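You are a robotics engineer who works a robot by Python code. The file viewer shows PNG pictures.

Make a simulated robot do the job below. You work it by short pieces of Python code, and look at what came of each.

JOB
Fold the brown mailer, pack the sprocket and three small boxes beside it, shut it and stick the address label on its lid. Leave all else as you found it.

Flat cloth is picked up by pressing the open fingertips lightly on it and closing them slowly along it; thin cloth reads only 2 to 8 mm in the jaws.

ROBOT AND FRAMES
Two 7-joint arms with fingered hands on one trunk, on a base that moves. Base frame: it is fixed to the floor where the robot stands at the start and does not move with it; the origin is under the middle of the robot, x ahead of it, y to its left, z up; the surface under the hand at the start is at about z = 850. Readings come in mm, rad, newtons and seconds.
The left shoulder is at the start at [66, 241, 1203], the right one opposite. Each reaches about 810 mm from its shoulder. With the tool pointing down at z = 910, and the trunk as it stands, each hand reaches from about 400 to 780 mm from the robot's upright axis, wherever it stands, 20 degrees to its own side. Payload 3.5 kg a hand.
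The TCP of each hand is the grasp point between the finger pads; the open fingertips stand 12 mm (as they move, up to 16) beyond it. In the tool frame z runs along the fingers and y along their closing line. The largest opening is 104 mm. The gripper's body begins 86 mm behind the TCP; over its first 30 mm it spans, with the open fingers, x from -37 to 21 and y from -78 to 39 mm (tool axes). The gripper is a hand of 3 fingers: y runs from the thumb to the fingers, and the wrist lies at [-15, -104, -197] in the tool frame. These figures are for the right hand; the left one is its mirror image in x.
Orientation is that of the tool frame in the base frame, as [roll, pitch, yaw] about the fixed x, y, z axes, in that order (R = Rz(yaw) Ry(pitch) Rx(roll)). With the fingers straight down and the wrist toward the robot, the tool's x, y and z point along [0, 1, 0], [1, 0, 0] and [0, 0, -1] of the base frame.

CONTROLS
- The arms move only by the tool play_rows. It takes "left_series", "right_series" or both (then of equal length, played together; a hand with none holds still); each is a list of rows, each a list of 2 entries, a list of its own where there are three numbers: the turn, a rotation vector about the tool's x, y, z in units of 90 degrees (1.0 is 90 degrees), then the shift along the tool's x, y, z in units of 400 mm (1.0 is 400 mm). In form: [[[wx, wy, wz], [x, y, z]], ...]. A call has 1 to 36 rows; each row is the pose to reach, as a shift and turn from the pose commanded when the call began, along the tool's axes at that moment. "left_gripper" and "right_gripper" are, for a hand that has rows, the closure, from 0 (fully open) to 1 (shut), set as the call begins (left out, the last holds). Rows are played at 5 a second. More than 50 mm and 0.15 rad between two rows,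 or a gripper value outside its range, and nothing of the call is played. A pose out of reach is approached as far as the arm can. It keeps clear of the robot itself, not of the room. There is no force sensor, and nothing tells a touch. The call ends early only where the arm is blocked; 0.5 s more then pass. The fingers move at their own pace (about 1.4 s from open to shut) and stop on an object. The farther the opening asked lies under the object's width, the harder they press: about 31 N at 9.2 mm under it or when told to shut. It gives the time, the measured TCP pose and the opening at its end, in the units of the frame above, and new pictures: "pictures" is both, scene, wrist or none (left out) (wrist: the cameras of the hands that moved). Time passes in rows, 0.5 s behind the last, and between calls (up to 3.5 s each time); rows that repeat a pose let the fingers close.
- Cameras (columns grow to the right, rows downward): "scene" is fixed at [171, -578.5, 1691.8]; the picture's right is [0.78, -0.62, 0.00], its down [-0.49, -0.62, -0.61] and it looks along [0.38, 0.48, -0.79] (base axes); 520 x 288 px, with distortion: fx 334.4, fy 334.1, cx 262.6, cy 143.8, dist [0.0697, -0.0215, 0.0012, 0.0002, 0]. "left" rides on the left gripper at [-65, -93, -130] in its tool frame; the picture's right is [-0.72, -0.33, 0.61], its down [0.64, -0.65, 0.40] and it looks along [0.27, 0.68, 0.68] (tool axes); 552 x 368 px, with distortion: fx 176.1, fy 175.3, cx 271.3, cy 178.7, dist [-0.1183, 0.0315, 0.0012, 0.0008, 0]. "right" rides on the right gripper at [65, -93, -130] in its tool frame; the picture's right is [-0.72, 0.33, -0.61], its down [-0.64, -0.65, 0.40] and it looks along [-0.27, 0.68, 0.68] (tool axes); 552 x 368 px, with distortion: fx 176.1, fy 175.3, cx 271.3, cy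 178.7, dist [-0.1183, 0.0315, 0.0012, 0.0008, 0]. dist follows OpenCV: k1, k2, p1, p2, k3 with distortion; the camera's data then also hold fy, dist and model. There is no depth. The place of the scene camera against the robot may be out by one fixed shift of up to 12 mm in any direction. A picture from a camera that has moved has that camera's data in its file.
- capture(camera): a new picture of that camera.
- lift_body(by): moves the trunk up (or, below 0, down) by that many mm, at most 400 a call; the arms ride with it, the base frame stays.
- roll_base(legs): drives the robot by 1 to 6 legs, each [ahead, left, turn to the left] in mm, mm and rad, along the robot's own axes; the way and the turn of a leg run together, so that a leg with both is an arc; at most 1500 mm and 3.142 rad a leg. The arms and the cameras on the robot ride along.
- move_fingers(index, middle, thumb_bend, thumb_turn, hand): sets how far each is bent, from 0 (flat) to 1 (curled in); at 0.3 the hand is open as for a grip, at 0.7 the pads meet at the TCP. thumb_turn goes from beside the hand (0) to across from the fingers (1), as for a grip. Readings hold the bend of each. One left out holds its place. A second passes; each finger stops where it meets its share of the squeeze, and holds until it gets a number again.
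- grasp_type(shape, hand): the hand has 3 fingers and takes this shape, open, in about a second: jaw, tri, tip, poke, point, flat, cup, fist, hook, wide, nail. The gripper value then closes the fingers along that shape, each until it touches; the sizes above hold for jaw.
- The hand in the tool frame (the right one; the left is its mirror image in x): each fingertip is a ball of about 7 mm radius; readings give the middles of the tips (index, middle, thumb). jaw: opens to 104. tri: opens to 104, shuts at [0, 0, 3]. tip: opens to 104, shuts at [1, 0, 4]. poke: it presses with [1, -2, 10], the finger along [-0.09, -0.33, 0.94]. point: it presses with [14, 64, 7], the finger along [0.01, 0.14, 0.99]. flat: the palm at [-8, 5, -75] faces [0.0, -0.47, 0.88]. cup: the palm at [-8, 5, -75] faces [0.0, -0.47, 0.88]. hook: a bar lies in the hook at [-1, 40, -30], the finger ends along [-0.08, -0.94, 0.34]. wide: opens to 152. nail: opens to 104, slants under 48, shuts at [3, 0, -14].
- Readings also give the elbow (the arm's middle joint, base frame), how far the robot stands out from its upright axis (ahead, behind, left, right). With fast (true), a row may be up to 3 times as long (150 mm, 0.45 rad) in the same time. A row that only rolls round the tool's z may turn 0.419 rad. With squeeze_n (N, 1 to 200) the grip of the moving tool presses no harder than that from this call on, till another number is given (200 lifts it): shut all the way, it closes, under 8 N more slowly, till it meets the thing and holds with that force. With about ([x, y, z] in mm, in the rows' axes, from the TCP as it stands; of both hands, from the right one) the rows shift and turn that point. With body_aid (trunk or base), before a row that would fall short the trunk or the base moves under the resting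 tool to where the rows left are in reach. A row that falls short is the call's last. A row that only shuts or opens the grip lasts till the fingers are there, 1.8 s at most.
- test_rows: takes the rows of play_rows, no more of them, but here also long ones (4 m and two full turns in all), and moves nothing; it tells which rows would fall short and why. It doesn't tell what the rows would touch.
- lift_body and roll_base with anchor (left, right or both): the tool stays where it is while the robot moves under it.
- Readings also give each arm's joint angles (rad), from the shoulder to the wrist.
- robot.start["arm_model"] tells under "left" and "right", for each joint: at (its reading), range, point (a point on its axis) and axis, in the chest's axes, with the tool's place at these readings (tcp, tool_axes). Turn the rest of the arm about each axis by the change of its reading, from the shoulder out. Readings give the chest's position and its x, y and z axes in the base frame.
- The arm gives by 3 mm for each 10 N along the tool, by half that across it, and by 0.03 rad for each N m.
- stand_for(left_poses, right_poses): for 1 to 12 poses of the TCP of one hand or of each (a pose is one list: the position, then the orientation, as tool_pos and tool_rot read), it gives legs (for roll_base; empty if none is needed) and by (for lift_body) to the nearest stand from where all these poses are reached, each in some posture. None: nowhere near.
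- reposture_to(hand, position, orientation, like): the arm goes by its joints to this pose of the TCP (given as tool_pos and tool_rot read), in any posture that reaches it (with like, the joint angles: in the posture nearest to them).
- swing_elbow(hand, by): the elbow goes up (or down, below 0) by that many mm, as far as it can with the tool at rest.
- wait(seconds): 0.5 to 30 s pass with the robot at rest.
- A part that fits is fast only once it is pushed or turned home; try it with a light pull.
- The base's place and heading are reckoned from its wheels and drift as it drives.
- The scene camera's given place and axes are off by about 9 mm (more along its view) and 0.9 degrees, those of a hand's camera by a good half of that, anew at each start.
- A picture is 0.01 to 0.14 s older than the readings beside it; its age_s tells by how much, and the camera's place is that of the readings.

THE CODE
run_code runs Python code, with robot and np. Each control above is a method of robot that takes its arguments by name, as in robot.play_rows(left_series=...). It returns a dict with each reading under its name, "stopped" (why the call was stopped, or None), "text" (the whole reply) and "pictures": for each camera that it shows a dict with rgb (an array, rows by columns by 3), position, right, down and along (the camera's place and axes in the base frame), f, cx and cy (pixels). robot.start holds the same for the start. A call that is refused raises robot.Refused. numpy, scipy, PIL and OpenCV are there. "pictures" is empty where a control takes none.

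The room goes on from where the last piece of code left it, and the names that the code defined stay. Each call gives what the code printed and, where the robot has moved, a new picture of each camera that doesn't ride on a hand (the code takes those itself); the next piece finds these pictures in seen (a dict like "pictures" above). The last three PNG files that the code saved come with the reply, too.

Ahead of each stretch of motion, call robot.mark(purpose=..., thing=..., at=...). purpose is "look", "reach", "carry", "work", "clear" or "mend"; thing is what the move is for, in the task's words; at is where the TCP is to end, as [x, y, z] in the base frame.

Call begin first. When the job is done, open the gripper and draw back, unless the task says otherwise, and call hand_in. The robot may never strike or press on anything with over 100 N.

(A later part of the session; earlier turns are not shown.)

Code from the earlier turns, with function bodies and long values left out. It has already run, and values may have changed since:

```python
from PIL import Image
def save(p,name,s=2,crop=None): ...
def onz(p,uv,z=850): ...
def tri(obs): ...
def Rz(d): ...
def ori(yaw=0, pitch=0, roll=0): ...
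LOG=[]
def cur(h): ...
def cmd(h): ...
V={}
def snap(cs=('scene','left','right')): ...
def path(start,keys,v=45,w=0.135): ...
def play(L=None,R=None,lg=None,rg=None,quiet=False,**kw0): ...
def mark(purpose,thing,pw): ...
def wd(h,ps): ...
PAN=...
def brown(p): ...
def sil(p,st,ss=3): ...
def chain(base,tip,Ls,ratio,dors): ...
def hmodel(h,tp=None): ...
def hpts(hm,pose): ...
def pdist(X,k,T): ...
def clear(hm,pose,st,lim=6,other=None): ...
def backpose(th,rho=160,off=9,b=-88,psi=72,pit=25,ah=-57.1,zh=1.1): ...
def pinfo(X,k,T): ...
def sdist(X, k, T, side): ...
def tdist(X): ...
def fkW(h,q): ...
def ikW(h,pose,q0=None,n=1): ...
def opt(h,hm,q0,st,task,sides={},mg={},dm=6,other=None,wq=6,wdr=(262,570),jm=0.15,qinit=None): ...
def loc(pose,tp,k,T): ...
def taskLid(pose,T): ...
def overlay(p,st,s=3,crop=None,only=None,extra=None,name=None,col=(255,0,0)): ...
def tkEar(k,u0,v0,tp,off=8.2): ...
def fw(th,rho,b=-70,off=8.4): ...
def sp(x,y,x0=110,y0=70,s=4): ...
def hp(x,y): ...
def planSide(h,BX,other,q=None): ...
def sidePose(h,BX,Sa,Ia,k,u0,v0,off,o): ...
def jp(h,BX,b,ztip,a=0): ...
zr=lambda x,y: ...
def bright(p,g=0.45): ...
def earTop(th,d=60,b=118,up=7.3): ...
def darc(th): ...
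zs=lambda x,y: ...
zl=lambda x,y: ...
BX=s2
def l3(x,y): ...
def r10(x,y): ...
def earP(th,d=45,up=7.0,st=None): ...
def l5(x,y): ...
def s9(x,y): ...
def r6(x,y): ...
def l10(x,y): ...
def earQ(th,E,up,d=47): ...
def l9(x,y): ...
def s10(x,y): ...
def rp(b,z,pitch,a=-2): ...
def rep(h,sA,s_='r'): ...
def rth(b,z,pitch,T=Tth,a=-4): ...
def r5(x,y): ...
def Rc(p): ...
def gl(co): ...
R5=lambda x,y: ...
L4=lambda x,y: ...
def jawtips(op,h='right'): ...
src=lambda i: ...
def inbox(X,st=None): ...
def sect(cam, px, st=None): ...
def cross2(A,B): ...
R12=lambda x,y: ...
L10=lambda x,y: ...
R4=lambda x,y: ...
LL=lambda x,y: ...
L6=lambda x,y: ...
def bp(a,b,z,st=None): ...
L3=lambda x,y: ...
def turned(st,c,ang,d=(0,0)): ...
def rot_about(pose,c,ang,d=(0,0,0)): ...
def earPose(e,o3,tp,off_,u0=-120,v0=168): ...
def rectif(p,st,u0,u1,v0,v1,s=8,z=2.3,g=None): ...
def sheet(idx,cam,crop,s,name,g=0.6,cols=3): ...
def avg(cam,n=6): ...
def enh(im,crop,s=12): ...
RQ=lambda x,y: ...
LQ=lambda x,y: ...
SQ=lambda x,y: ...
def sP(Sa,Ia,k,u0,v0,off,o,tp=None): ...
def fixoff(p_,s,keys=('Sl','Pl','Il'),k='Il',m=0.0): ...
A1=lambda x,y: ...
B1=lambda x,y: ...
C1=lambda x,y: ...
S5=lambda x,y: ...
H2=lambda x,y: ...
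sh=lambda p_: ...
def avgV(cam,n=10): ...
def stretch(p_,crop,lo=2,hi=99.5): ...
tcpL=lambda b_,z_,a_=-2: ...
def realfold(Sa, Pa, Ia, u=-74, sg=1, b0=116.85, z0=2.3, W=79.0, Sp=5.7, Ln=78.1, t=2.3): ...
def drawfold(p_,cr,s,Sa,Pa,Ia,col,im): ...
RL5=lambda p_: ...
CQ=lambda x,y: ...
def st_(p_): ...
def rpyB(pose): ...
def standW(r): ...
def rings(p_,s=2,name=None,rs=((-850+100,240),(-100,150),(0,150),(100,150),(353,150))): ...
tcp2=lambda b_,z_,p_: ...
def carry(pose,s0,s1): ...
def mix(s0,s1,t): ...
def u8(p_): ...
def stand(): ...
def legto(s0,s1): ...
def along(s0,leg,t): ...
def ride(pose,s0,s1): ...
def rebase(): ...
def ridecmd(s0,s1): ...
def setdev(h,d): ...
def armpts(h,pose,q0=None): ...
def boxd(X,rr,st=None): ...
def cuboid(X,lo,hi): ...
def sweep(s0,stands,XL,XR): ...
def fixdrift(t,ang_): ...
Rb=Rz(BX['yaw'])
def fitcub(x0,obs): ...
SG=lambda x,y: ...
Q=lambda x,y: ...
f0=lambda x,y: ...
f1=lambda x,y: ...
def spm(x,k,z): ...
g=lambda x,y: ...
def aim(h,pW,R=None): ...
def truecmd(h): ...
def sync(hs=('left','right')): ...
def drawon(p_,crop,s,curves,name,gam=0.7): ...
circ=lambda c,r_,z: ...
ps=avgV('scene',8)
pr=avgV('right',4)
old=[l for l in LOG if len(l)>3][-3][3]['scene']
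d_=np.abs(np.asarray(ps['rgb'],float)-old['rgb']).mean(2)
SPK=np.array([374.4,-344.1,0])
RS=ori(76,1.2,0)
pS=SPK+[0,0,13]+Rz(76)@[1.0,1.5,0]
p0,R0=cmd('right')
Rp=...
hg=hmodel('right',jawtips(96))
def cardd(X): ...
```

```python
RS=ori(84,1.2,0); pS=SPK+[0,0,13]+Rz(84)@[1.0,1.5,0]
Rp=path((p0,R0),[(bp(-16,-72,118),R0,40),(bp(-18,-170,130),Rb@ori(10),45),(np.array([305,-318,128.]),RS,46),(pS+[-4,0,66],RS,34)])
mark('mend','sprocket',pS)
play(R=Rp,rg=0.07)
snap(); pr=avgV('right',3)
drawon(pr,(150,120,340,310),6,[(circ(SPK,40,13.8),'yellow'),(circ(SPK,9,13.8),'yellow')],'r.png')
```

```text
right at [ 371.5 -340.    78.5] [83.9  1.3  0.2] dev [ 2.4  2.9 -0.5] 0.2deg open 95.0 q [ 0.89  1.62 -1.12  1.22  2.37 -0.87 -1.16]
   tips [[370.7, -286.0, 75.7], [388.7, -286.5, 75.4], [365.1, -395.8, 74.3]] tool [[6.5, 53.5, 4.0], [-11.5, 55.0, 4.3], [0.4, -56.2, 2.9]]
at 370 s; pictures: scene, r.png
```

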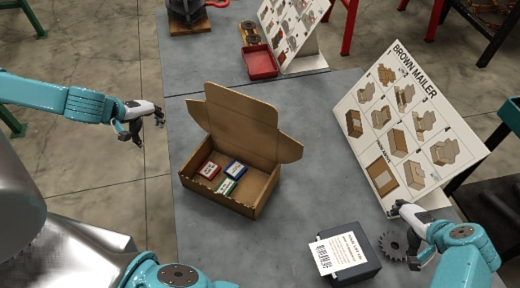

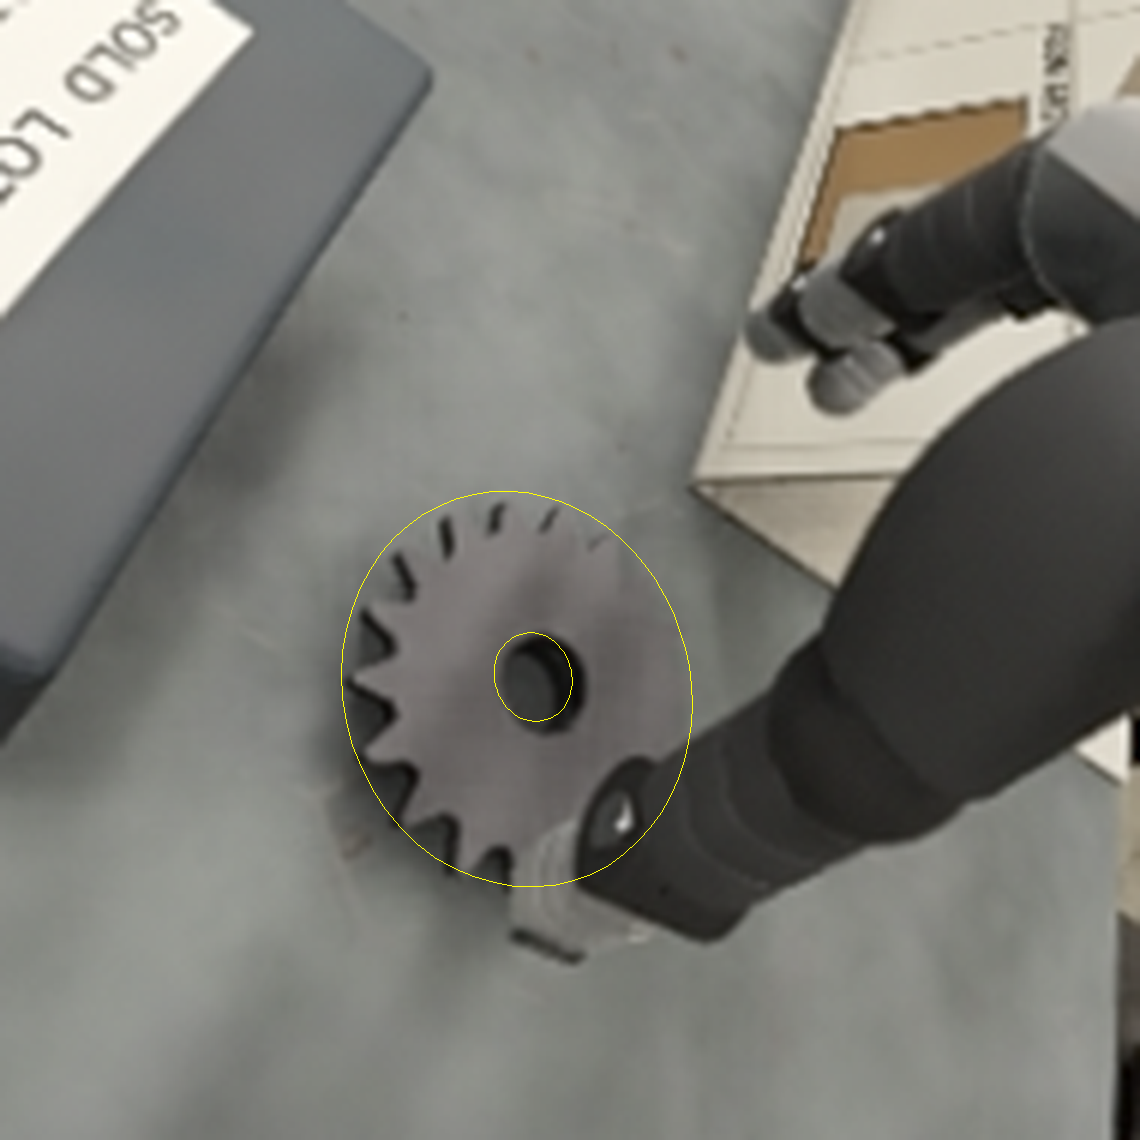

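```python
SPK=onz(pr,(150+542/6-.5,120+684/6-.5),13.8)[0]; SPK[2]=0; print(SPK)
pS=SPK+[0,0,12.6]+Rz(84)@[0.5,1.5,0]
sync(['right']); k1=aim('right',pS+[0,0,20]); k2=aim('right',pS)
play(R=path(cmd('right'),[k1+(23,),k2+(10,)])); print(pS)
snap(['right']); save(V['right'],'r.png',5,crop=(180,120,370,310))
```

```text
[ 376.63738776 -344.65477901    0.        ]
right at [ 371.9 -346.7   13.9] [83.8  1.2  0.1] dev [-0.6 -1.   0.4] 0.2deg open 95.0 q [ 0.8   1.52 -1.19  1.11  2.53 -0.79 -1.35]
   tips [[371.2, -292.7, 11.1], [389.3, -293.2, 10.8], [365.5, -402.5, 9.8]] tool [[6.5, 53.5, 4.0], [-11.5, 55.0, 4.3], [0.4, -56.2, 2.9]]
[ 375.19786915 -344.00072537   12.6       ]
at 371 s; pictures: scene, r.png
```

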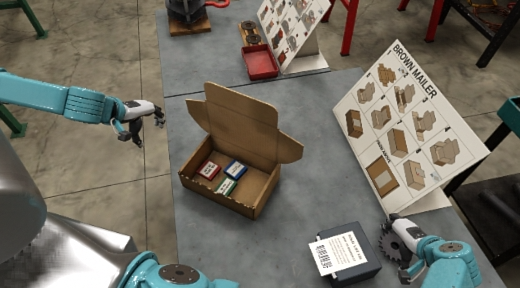

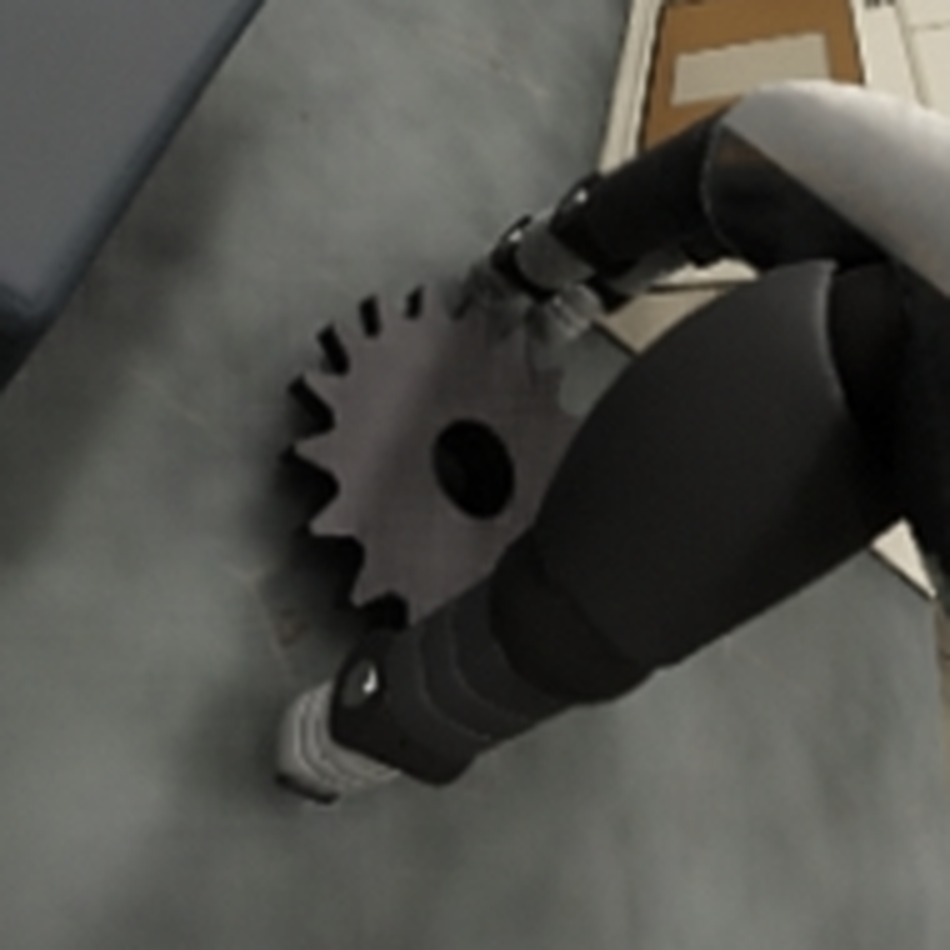

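```python
c_=onz(V['right'],(180+473/5-.5,120+469/5-.5),14.3)[0]; print(c_)
pS=np.array([c_[0],c_[1],12.0])+Rz(84)@[0.5,2.0,0]
k=aim('right',pS); play(R=[k])
play(R=[k]*3,rg=0.5,squeeze_n=28)
snap(['right']); save(V['right'],'r.png',5,crop=(180,120,370,310))
```

```text
[ 377.44480368 -344.65519585   14.3       ]
right at [ 376.9 -343.6   11.1] [83.8  1.2  0.1] dev [ 0.8 -0.6 -0.5] 0.2deg open 95.0 q [ 0.81  1.5  -1.19  1.08  2.51 -0.8  -1.34]
   tips [[376.2, -289.6, 8.2], [394.3, -290.1, 7.9], [370.5, -399.3, 7.0]] tool [[6.5, 53.5, 4.0], [-11.5, 55.0, 4.3], [0.4, -56.2, 2.9]]
right at [ 376.7 -344.1   11.6] [84.   0.8  0.1] dev [ 0.6 -1.2  0. ] 0.3deg open 68.7 q [ 0.82  1.5  -1.19  1.08  2.5  -0.81 -1.33]
   tips [[374.7, -301.2, 9.1], [392.2, -302.9, 7.9], [372.3, -386.1, 8.3]] tool [[6.5, 42.4, 3.1], [-11.1, 42.6, 4.3], [0.0, -42.3, 2.7]]
at 373 s; pictures: scene, r.png
```

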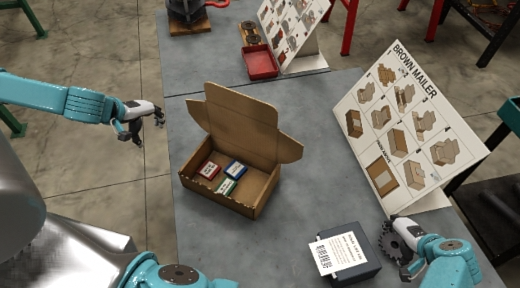

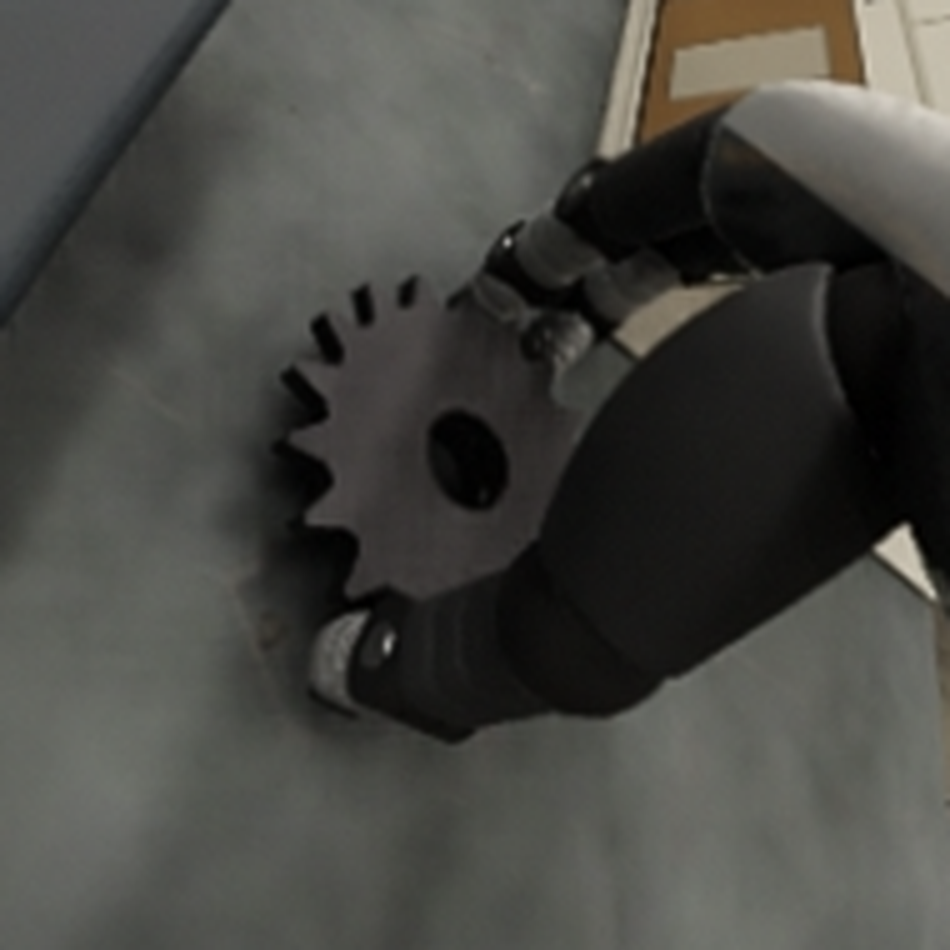

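```python
p_before=avgV('right',2)
mark('carry','sprocket',bp(-3,-63,15))
p0,R0=cmd('right'); play(R=path((p0,R0),[(p0+[0,0,10],R0,5),(p0+[-2,0,34],R0,12)]))
snap(['right']); pr=avgV('right',2)
a_=np.hstack([np.asarray(p_before['rgb'])[150:270,220:320],np.asarray(pr['rgb'])[150:270,220:320]]).astype(float)
Image.fromarray((255*(a_/255)**.7).astype(np.uint8)).resize((1600,960),Image.LANCZOS).save('r.png')
```

```text
right at [ 373.9 -342.5   45.4] [83.8  1.2  0.1] dev [-0.2  0.4 -0.2] 0.2deg open 68.1 q [ 0.85  1.57 -1.15  1.16  2.44 -0.83 -1.25]
   tips [[372.0, -299.6, 43.2], [390.6, -301.5, 42.6], [369.4, -384.5, 41.8]] tool [[6.5, 42.4, 3.1], [-12.2, 42.5, 3.7], [0.0, -42.3, 2.7]]
at 375 s; pictures: scene, r.png
```

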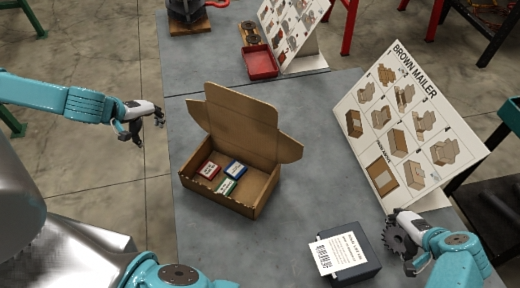

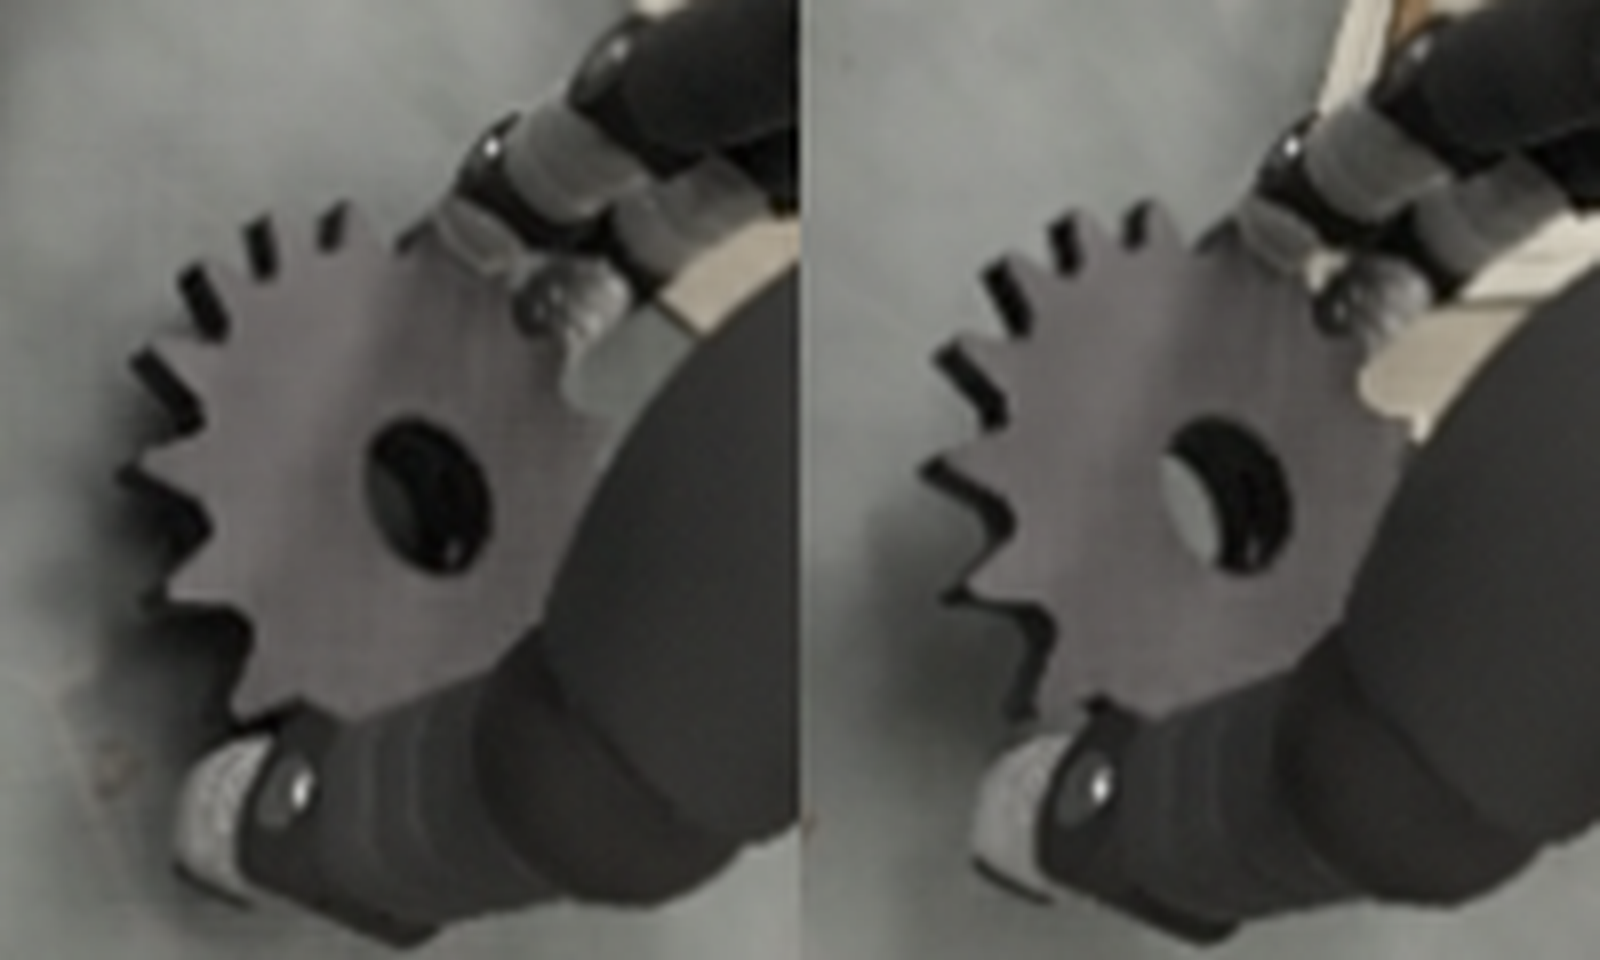

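```python
pT,RT=cur('right'); cS=(onz(V['right'],(220+428/8-.5,150+496/8-.5),pT[2]+2.5)[0]-pT)@RT; print(cS.round(1))
RS2=Rb@ori(0,1.0,0); tS=bp(-5,-63,0)-RS2@[cS[0],cS[1],0]; tS[2]=0; print(inbox(tS))
sync(['right']); p0,R0=cmd('right')
Rp=path((p0,R0),[(np.array([368,-330,66.]),R0,20),(np.array([345,-275,98.]),ori(80,1,0),28),(np.array([290,-215,108.]),ori(70,1,0),34),(bp(-12,-185,116),ori(56,1,0),38),(tS+Rb@[-6,-30,116],RS2,32),(tS+Rb@[-3,-2,110],RS2,18),(tS+[0,0,92],RS2,18)])
hg=hmodel('right'); ok=True
for r in Rp:
    X=hpts(hg,r); Xs=circ(r[0],40,r[0][2]-12)
    v=[min([v for k,v in clear(hg,r,BX,lim=60).items() if 'table' not in k and 'base' not in k],default=99), boxd(Xs,0)[1], round(cuboid(Xs,(160,-402,0),(302,-275,72)).min()), round((cardd(X)-hg[2]).min()),round(cardd(Xs).min())]
    print(r[0].round(),v,wd('right',[r])); ok&=min(v)>3
if ok:
    play(R=Rp)
    snap(); save(V['right'],'r.png',2); save(V['left'],'l.png',4,crop=(300,0,552,230)); print(inbox(cur('right')[0]))
```

```text
[-3.6  2.8 -2.4]
[ -7.79398731 -59.41270414   0.        ]
[ 371. -336.   55.] [99, 265, 29, 31, 42] [511]
[ 368. -330.   66.] [99, 255, 26, 36, 41] [507]
[ 360. -312.   77.] [99, 233, 18, 43, 38] [495]
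[ 353. -293.   87.] [99, 212, 11, 53, 41] [485]
[ 345. -275.   98.] [99, 191, 14, 64, 48] [476]
[ 327. -255.  101.] [99, 164, 17, 80, 66] [454]
[ 308. -235.  105.] [99, 138, 21, 96, 84] [435]
[ 290. -215.  108.] [99, 112, 31, 112, 102] [417]
[ 259. -209.  110.] [99, 89, 36, 139, 131] [385]
[ 228. -204.  111.] [55, 69, 41, 166, 160] [354]
[ 197. -198.  113.] [30, 54, 47, 192, 188] [325]
[ 166. -192.  114.] [16, 47, 52, 219, 217] [298]
[ 135. -187.  116.] [18, 34, 61, 246, 246] [273]
[ 111. -166.  116.] [16, 22, 86, 266, 267] [267]
[  87. -145.  116.] [17, 22, 114, 286, 289] [267]
[  63. -124.  116.] [18, 22, 143, 307, 311] [271]
[  54. -114.  113.] [17, 19, 156, 314, 318] [277]
[  44. -103.  110.] [15, 19, 169, 321, 326] [283]
[  45. -101.  101.] [14, 13, 169, 317, 322] [286]
[  45. -100.   92.] [13, 11, 170, 313, 318] [290]
right at [ 44.2 -99.3  92. ] [48.2  0.9  0.2] dev [-0.8  0.3  0. ] 0.3deg open 67.8 q [ 1.06  0.91 -1.12  2.31  0.58 -1.67  1.39]
   tips [[69.1, -64.0, 89.0], [81.3, -74.2, 88.8], [16.0, -130.7, 88.6]] tool [[4.9, 42.9, 3.7], [-11.0, 43.4, 3.8], [0.0, -42.3, 2.7]]
[ -8.09220116 -58.64214687  92.        ]
at 380 s; pictures: scene, r.png, l.png
```

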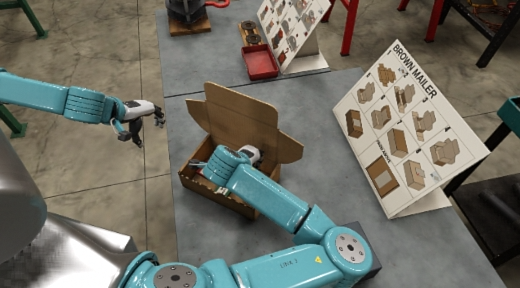

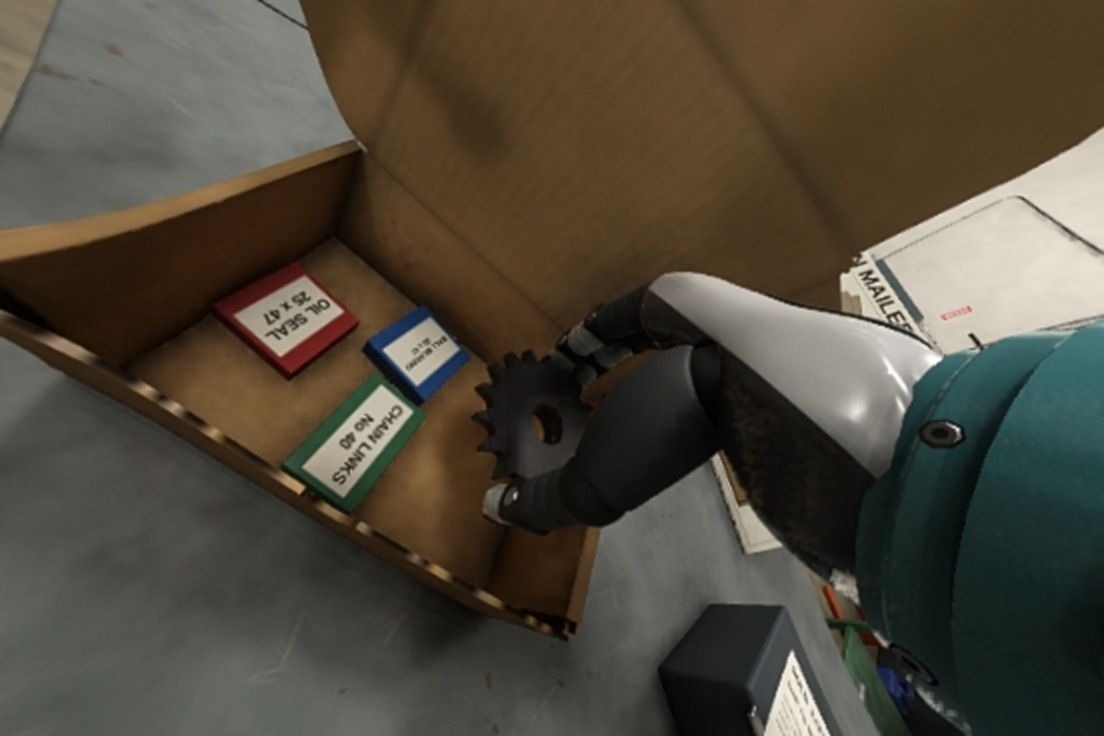

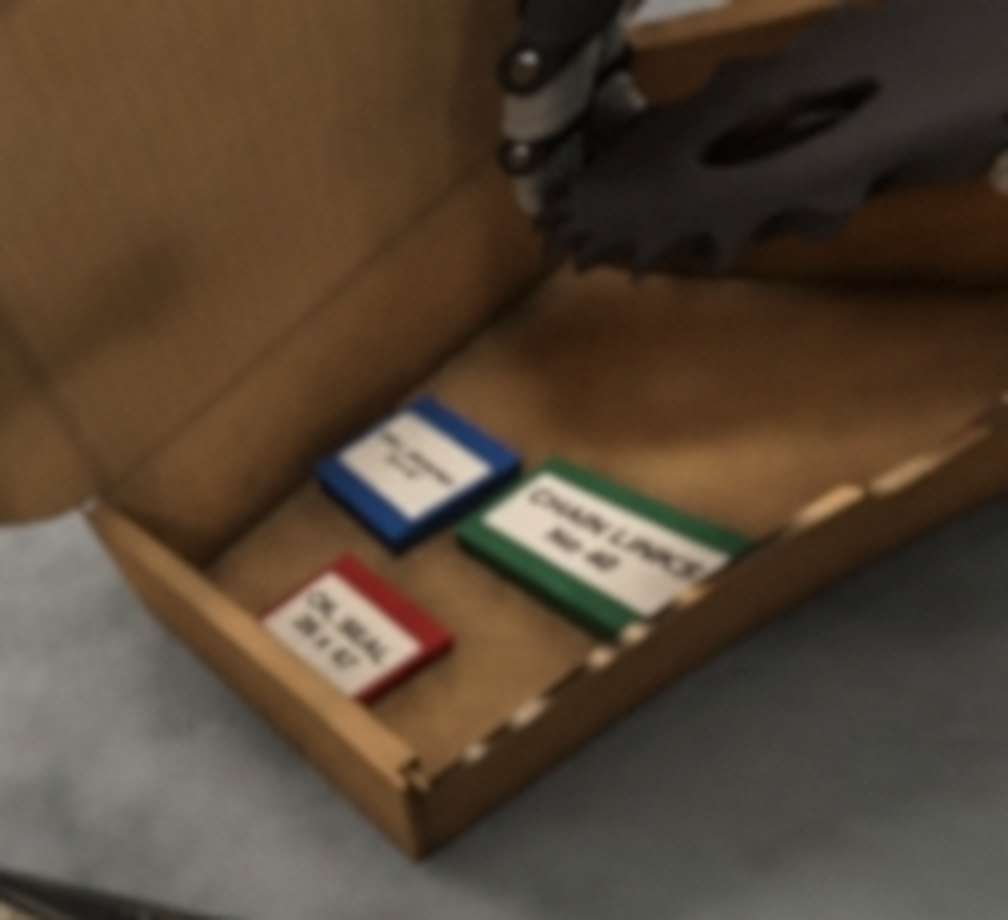

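```python
k1=aim('right',bp(-6,-61,50)); k2=aim('right',bp(-5,-61,23))
play(R=path(cmd('right'),[k1+(22,),k2+(14,)]))
snap(); pr=avgV('right',3); print(inbox(cur('right')[0]))
drawon(pr,(130,100,340,310),5,[],'r.png'); drawon(avgV('left',3),(350,20,552,200),5,[],'l.png')
```

```text
right at [ 50.8 -96.8  22.4] [48.2  1.   0.2] dev [ 2.   2.  -0.6] 0.3deg open 65.0 q [ 0.94  0.91 -1.21  2.2   0.41 -1.5   1.41]
   tips [[75.1, -61.3, 19.7], [87.9, -71.8, 19.3], [23.7, -129.0, 19.2]] tool [[5.5, 42.7, 3.5], [-11.0, 43.4, 3.8], [-1.3, -42.1, 2.5]]
[ -1.88703948 -61.92025128  22.4       ]
at 381 s; pictures: scene, r.png, l.png
```

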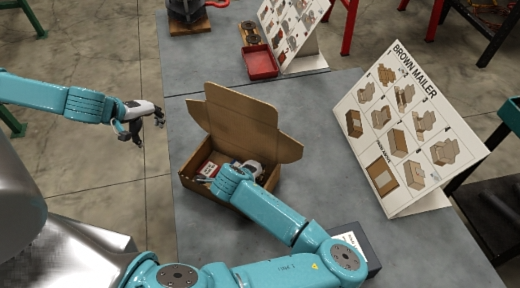

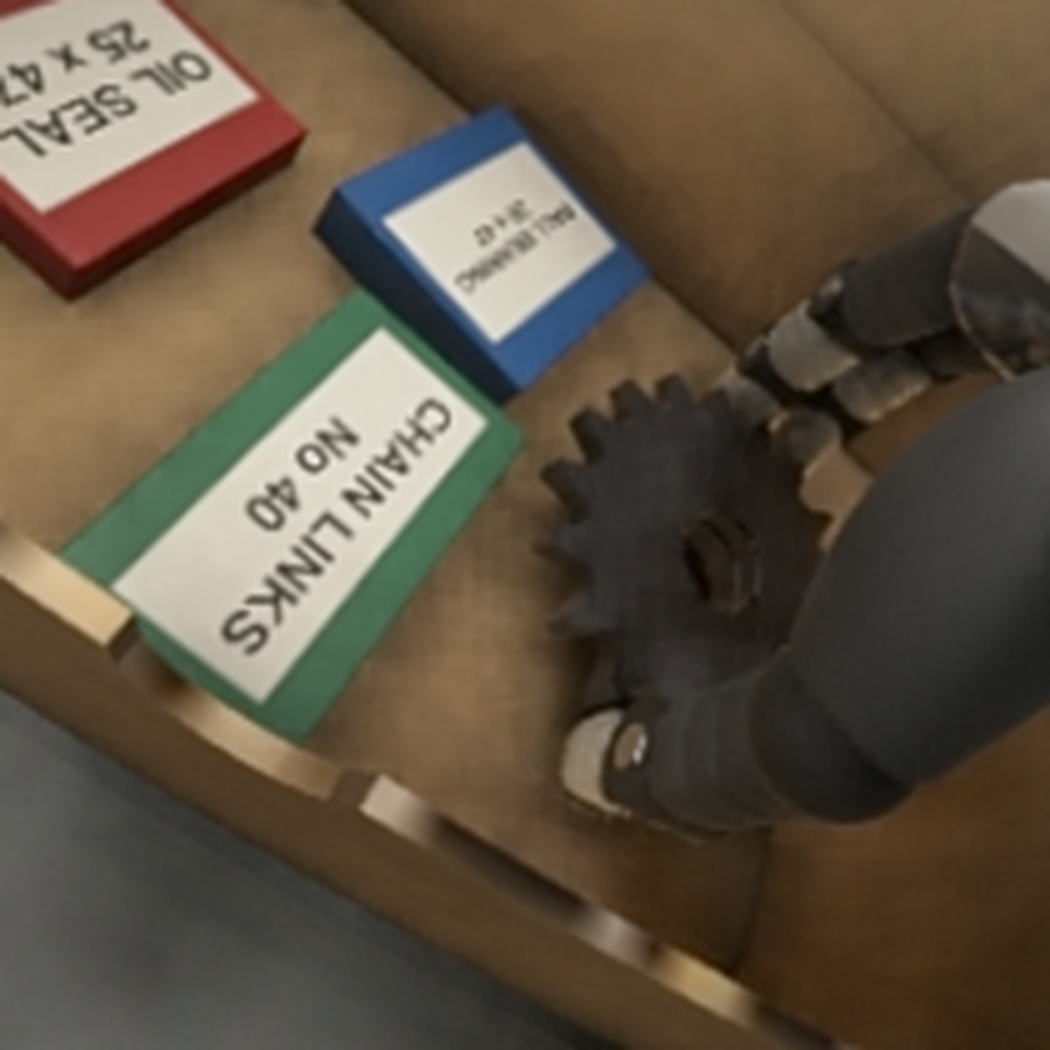

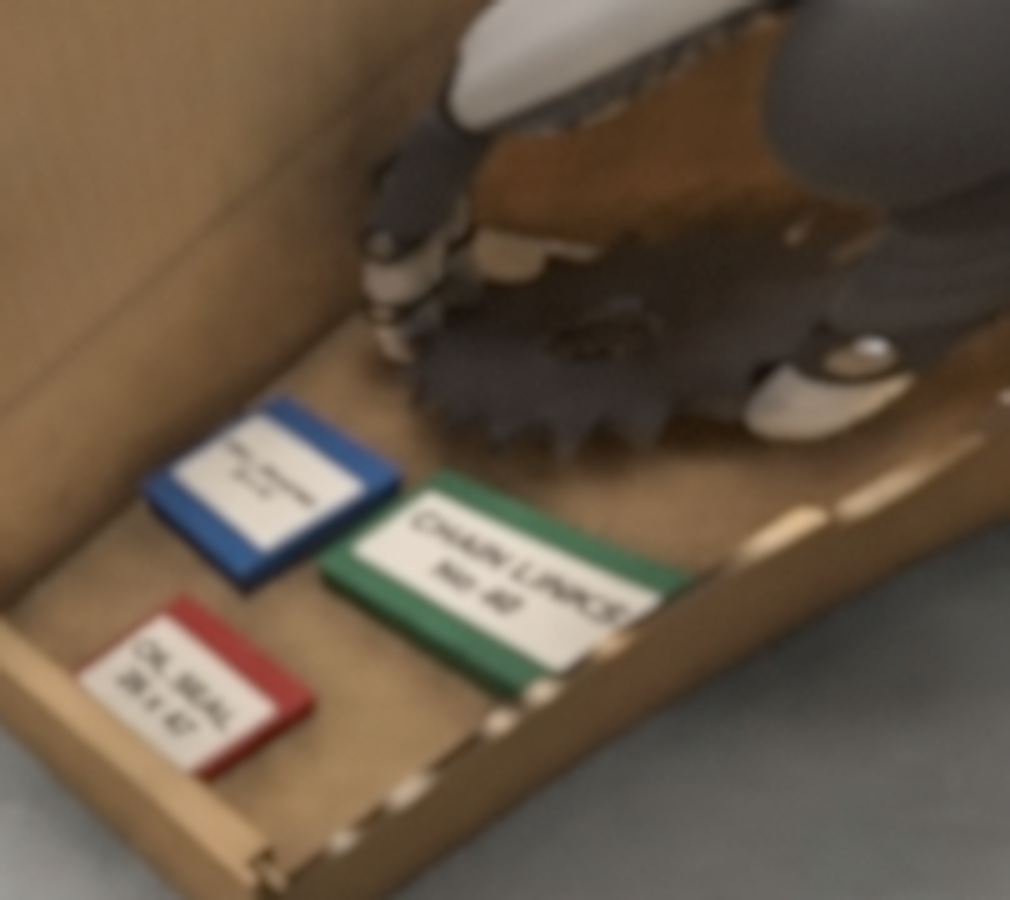

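```python
pl=avgV('left',2)
gl=lambda x,y:(350+x/5-.5,20+y/5-.5); gr=lambda x,y:(130+x/5-.5,100+y/5-.5)
for n,a_,b_ in [('hole',(603,325),(722,565)),('green c',(450,472),(523,435)),('green c2',(328,555),(360,288)),('blue c',(400,470),(521,388))]:
    X,e=tri([(pl,gl(*a_)),(pr,gr(*b_))]); print(n,inbox(X).round(1),np.round(e,1))
for a_ in [(490,445),(567,455),(650,442)]:
  for b_ in [(590,410),(560,462),(548,532),(560,612)]:
    X,e=tri([(pl,gl(*a_)),(pr,gr(*b_))]); print(a_,b_,inbox(X).round(1),np.round(e,1))
```

```text
hole [  3.2 -69.9  19.8] [0.8 0.8]
green c [ -0.5 -21.5  14.6] [0.4 0.4]
green c2 [ 0.8 18.6 16.8] [0.4 0.4]
blue c [  9.8 -16.3  13.5] [0.5 0.5]
(490, 445) (590, 410) [ -7.9 -22.4  35.2] [5. 5.]
(490, 445) (560, 462) [ -4.6 -28.9  20.7] [0.5 0.5]
(490, 445) (548, 532) [  1.3 -41.4  -0.7] [4.5 4.5]
(490, 445) (560, 612) [ 12.1 -63.6 -32.9] [10. 10.]
(567, 455) (590, 410) [-29.2 -15.1  55.4] [8.8 8.8]
(567, 455) (560, 462) [-25.7 -21.3  41.9] [5.3 5.3]
(567, 455) (548, 532) [-19.8 -33.1  21.6] [1.5 1.5]
(567, 455) (560, 612) [ -8.8 -54.7 -10.6] [2.4 2.4]
(650, 442) (590, 410) [-45.  -10.4  73.1] [9.6 9.6]
(650, 442) (560, 462) [-42.3 -15.5  62.2] [6.8 6.8]
(650, 442) (548, 532) [-37.9 -25.2  46. ] [3.9 3.9]
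(650, 442) (560, 612) [-29.8 -42.6  20.8] [1. 1.]
at 381 s; pictures: none, as the robot has not moved
```

```python
k1=aim('right',bp(-4.5,-57.5,20.5)); k2=aim('right',bp(-5,-57.3,16.5))
play(R=[k1,k2]); print(inbox(cur('right')[0]))
snap(); pr=avgV('right',3)
drawon(pr,(130,100,340,310),5,[],'r.png'); drawon(avgV('left',3),(350,20,552,200),5,[],'l.png')
```

```text
right at [ 45.8 -96.6  17.5] [48.2  0.9  0.2] dev [2.6 1.4 0.4] 0.3deg open 65.0 q [ 0.93  0.89 -1.22  2.2   0.39 -1.51  1.42]
   tips [[70.2, -61.1, 14.7], [83.0, -71.6, 14.3], [18.8, -128.8, 14.3]] tool [[5.5, 42.7, 3.5], [-11.0, 43.4, 3.8], [-1.3, -42.1, 2.5]]
[ -5.0276218  -58.13386215  17.5       ]
at 382 s; pictures: scene, r.png, l.png
```

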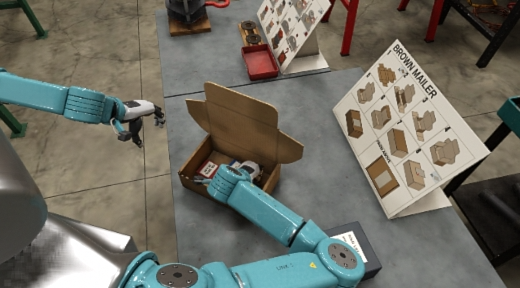

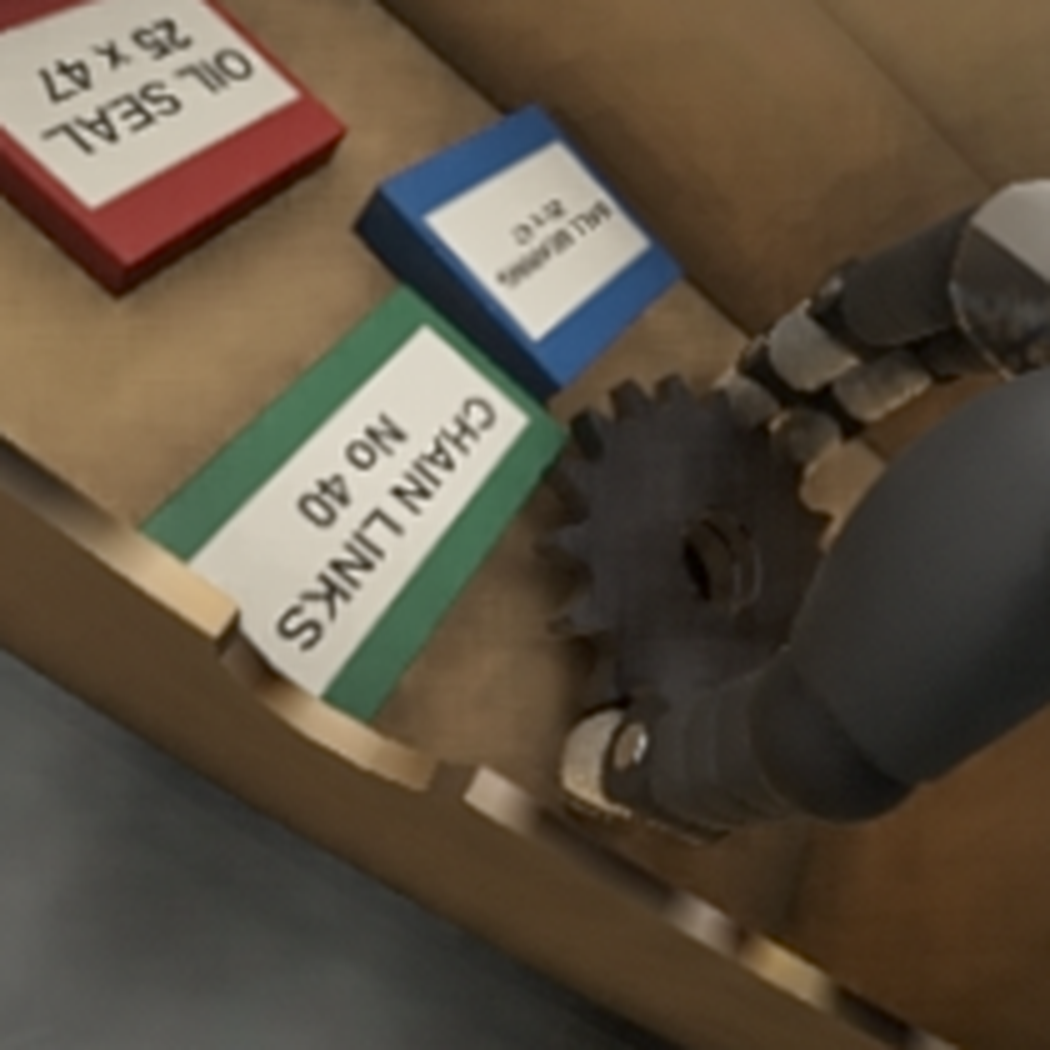

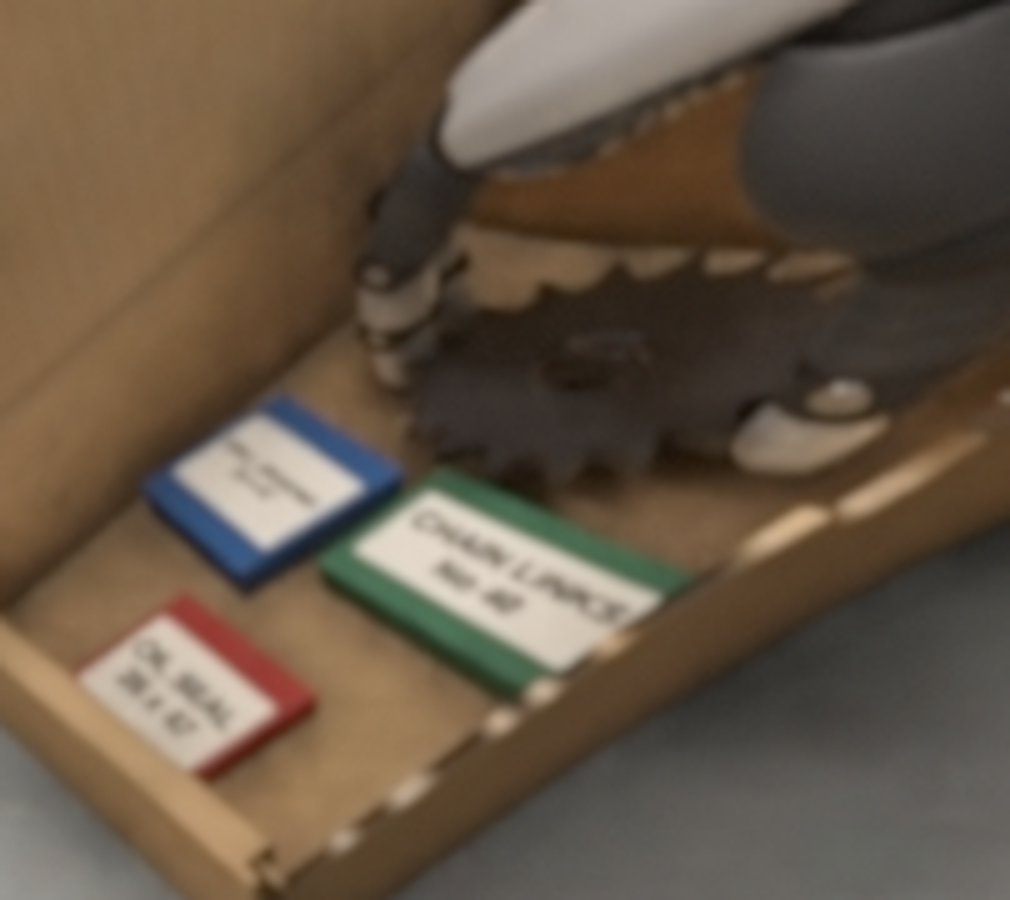

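```python
k=aim('right',bp(-6.5,-58,16.0))
play(R=[k],quiet=True)
mark('clear','sprocket',bp(-12,-58,125))
play(R=[k]*2,rg=0.22,squeeze_n=14); print(inbox(cur('right')[0]))
snap(); pr=avgV('right',3)
drawon(pr,(130,100,340,310),5,[],'r.png'); drawon(avgV('left',3),(350,20,552,200),5,[],'l.png')
for h in ('left','right'): print(h,[np.round(j['range'],2).tolist() for j in robot.start['arm_model'][h]['joints']] if 'joints' in robot.start['arm_model'][h] else robot.start['arm_model'][h].keys())
print({k:np.round(v,1).tolist() for k,v in PAN.items() if k in('L','T','Dl','F','B')} if isinstance(PAN['L'],np.ndarray) else [PAN[k] for k in ('L','T','Dl','F','B')])
```

```text
right at [ 44.4 -98.5  17.9] [48.2  1.   0.2] dev [2.2 0.6 2.3] 0.3deg open 81.2 q [ 0.93  0.89 -1.22  2.2   0.38 -1.51  1.43]
   tips [[71.9, -58.4, 14.2], [85.1, -70.6, 14.3], [12.0, -135.2, 13.3]] tool [[6.2, 48.2, 4.6], [-11.8, 47.9, 4.4], [-0.4, -49.0, 3.7]]
[ -7.39282894 -58.29447103  17.9       ]
left dict_keys(['at', 'range', 'point', 'axis', 'slides', 'tcp', 'tool_axes'])
right dict_keys(['at', 'range', 'point', 'axis', 'slides', 'tcp', 'tool_axes'])
[('B', (155, 0), (0, -1), [(155, -107), (155, 107), (302, 107), (302, -107)]), ('L', (302, 0), (0, -1), [(302, -103), (302, 103), (358, 101), (370, 95), (374, 83), (374, -83), (370, -95), (358, -101)]), ('L', (0, 107), (1, 0), [(155.5, 107), (158, 122), (170, 143), (190, 161), (220, 177), (273, 177), (297, 107)]), ('base', (-76.5, 0), (0, 1), [(-76.5, -115.8), (-76.5, 115.8), (-154.6, 115.8), (-154.6, -115.8)]), ('base', (76.5, 0), (0, -1), [(76.5, -115.8), (76.5, 115.8), (155, 115.8), (155, -115.8)])]
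at 384 s; pictures: scene, r.png, l.png
```

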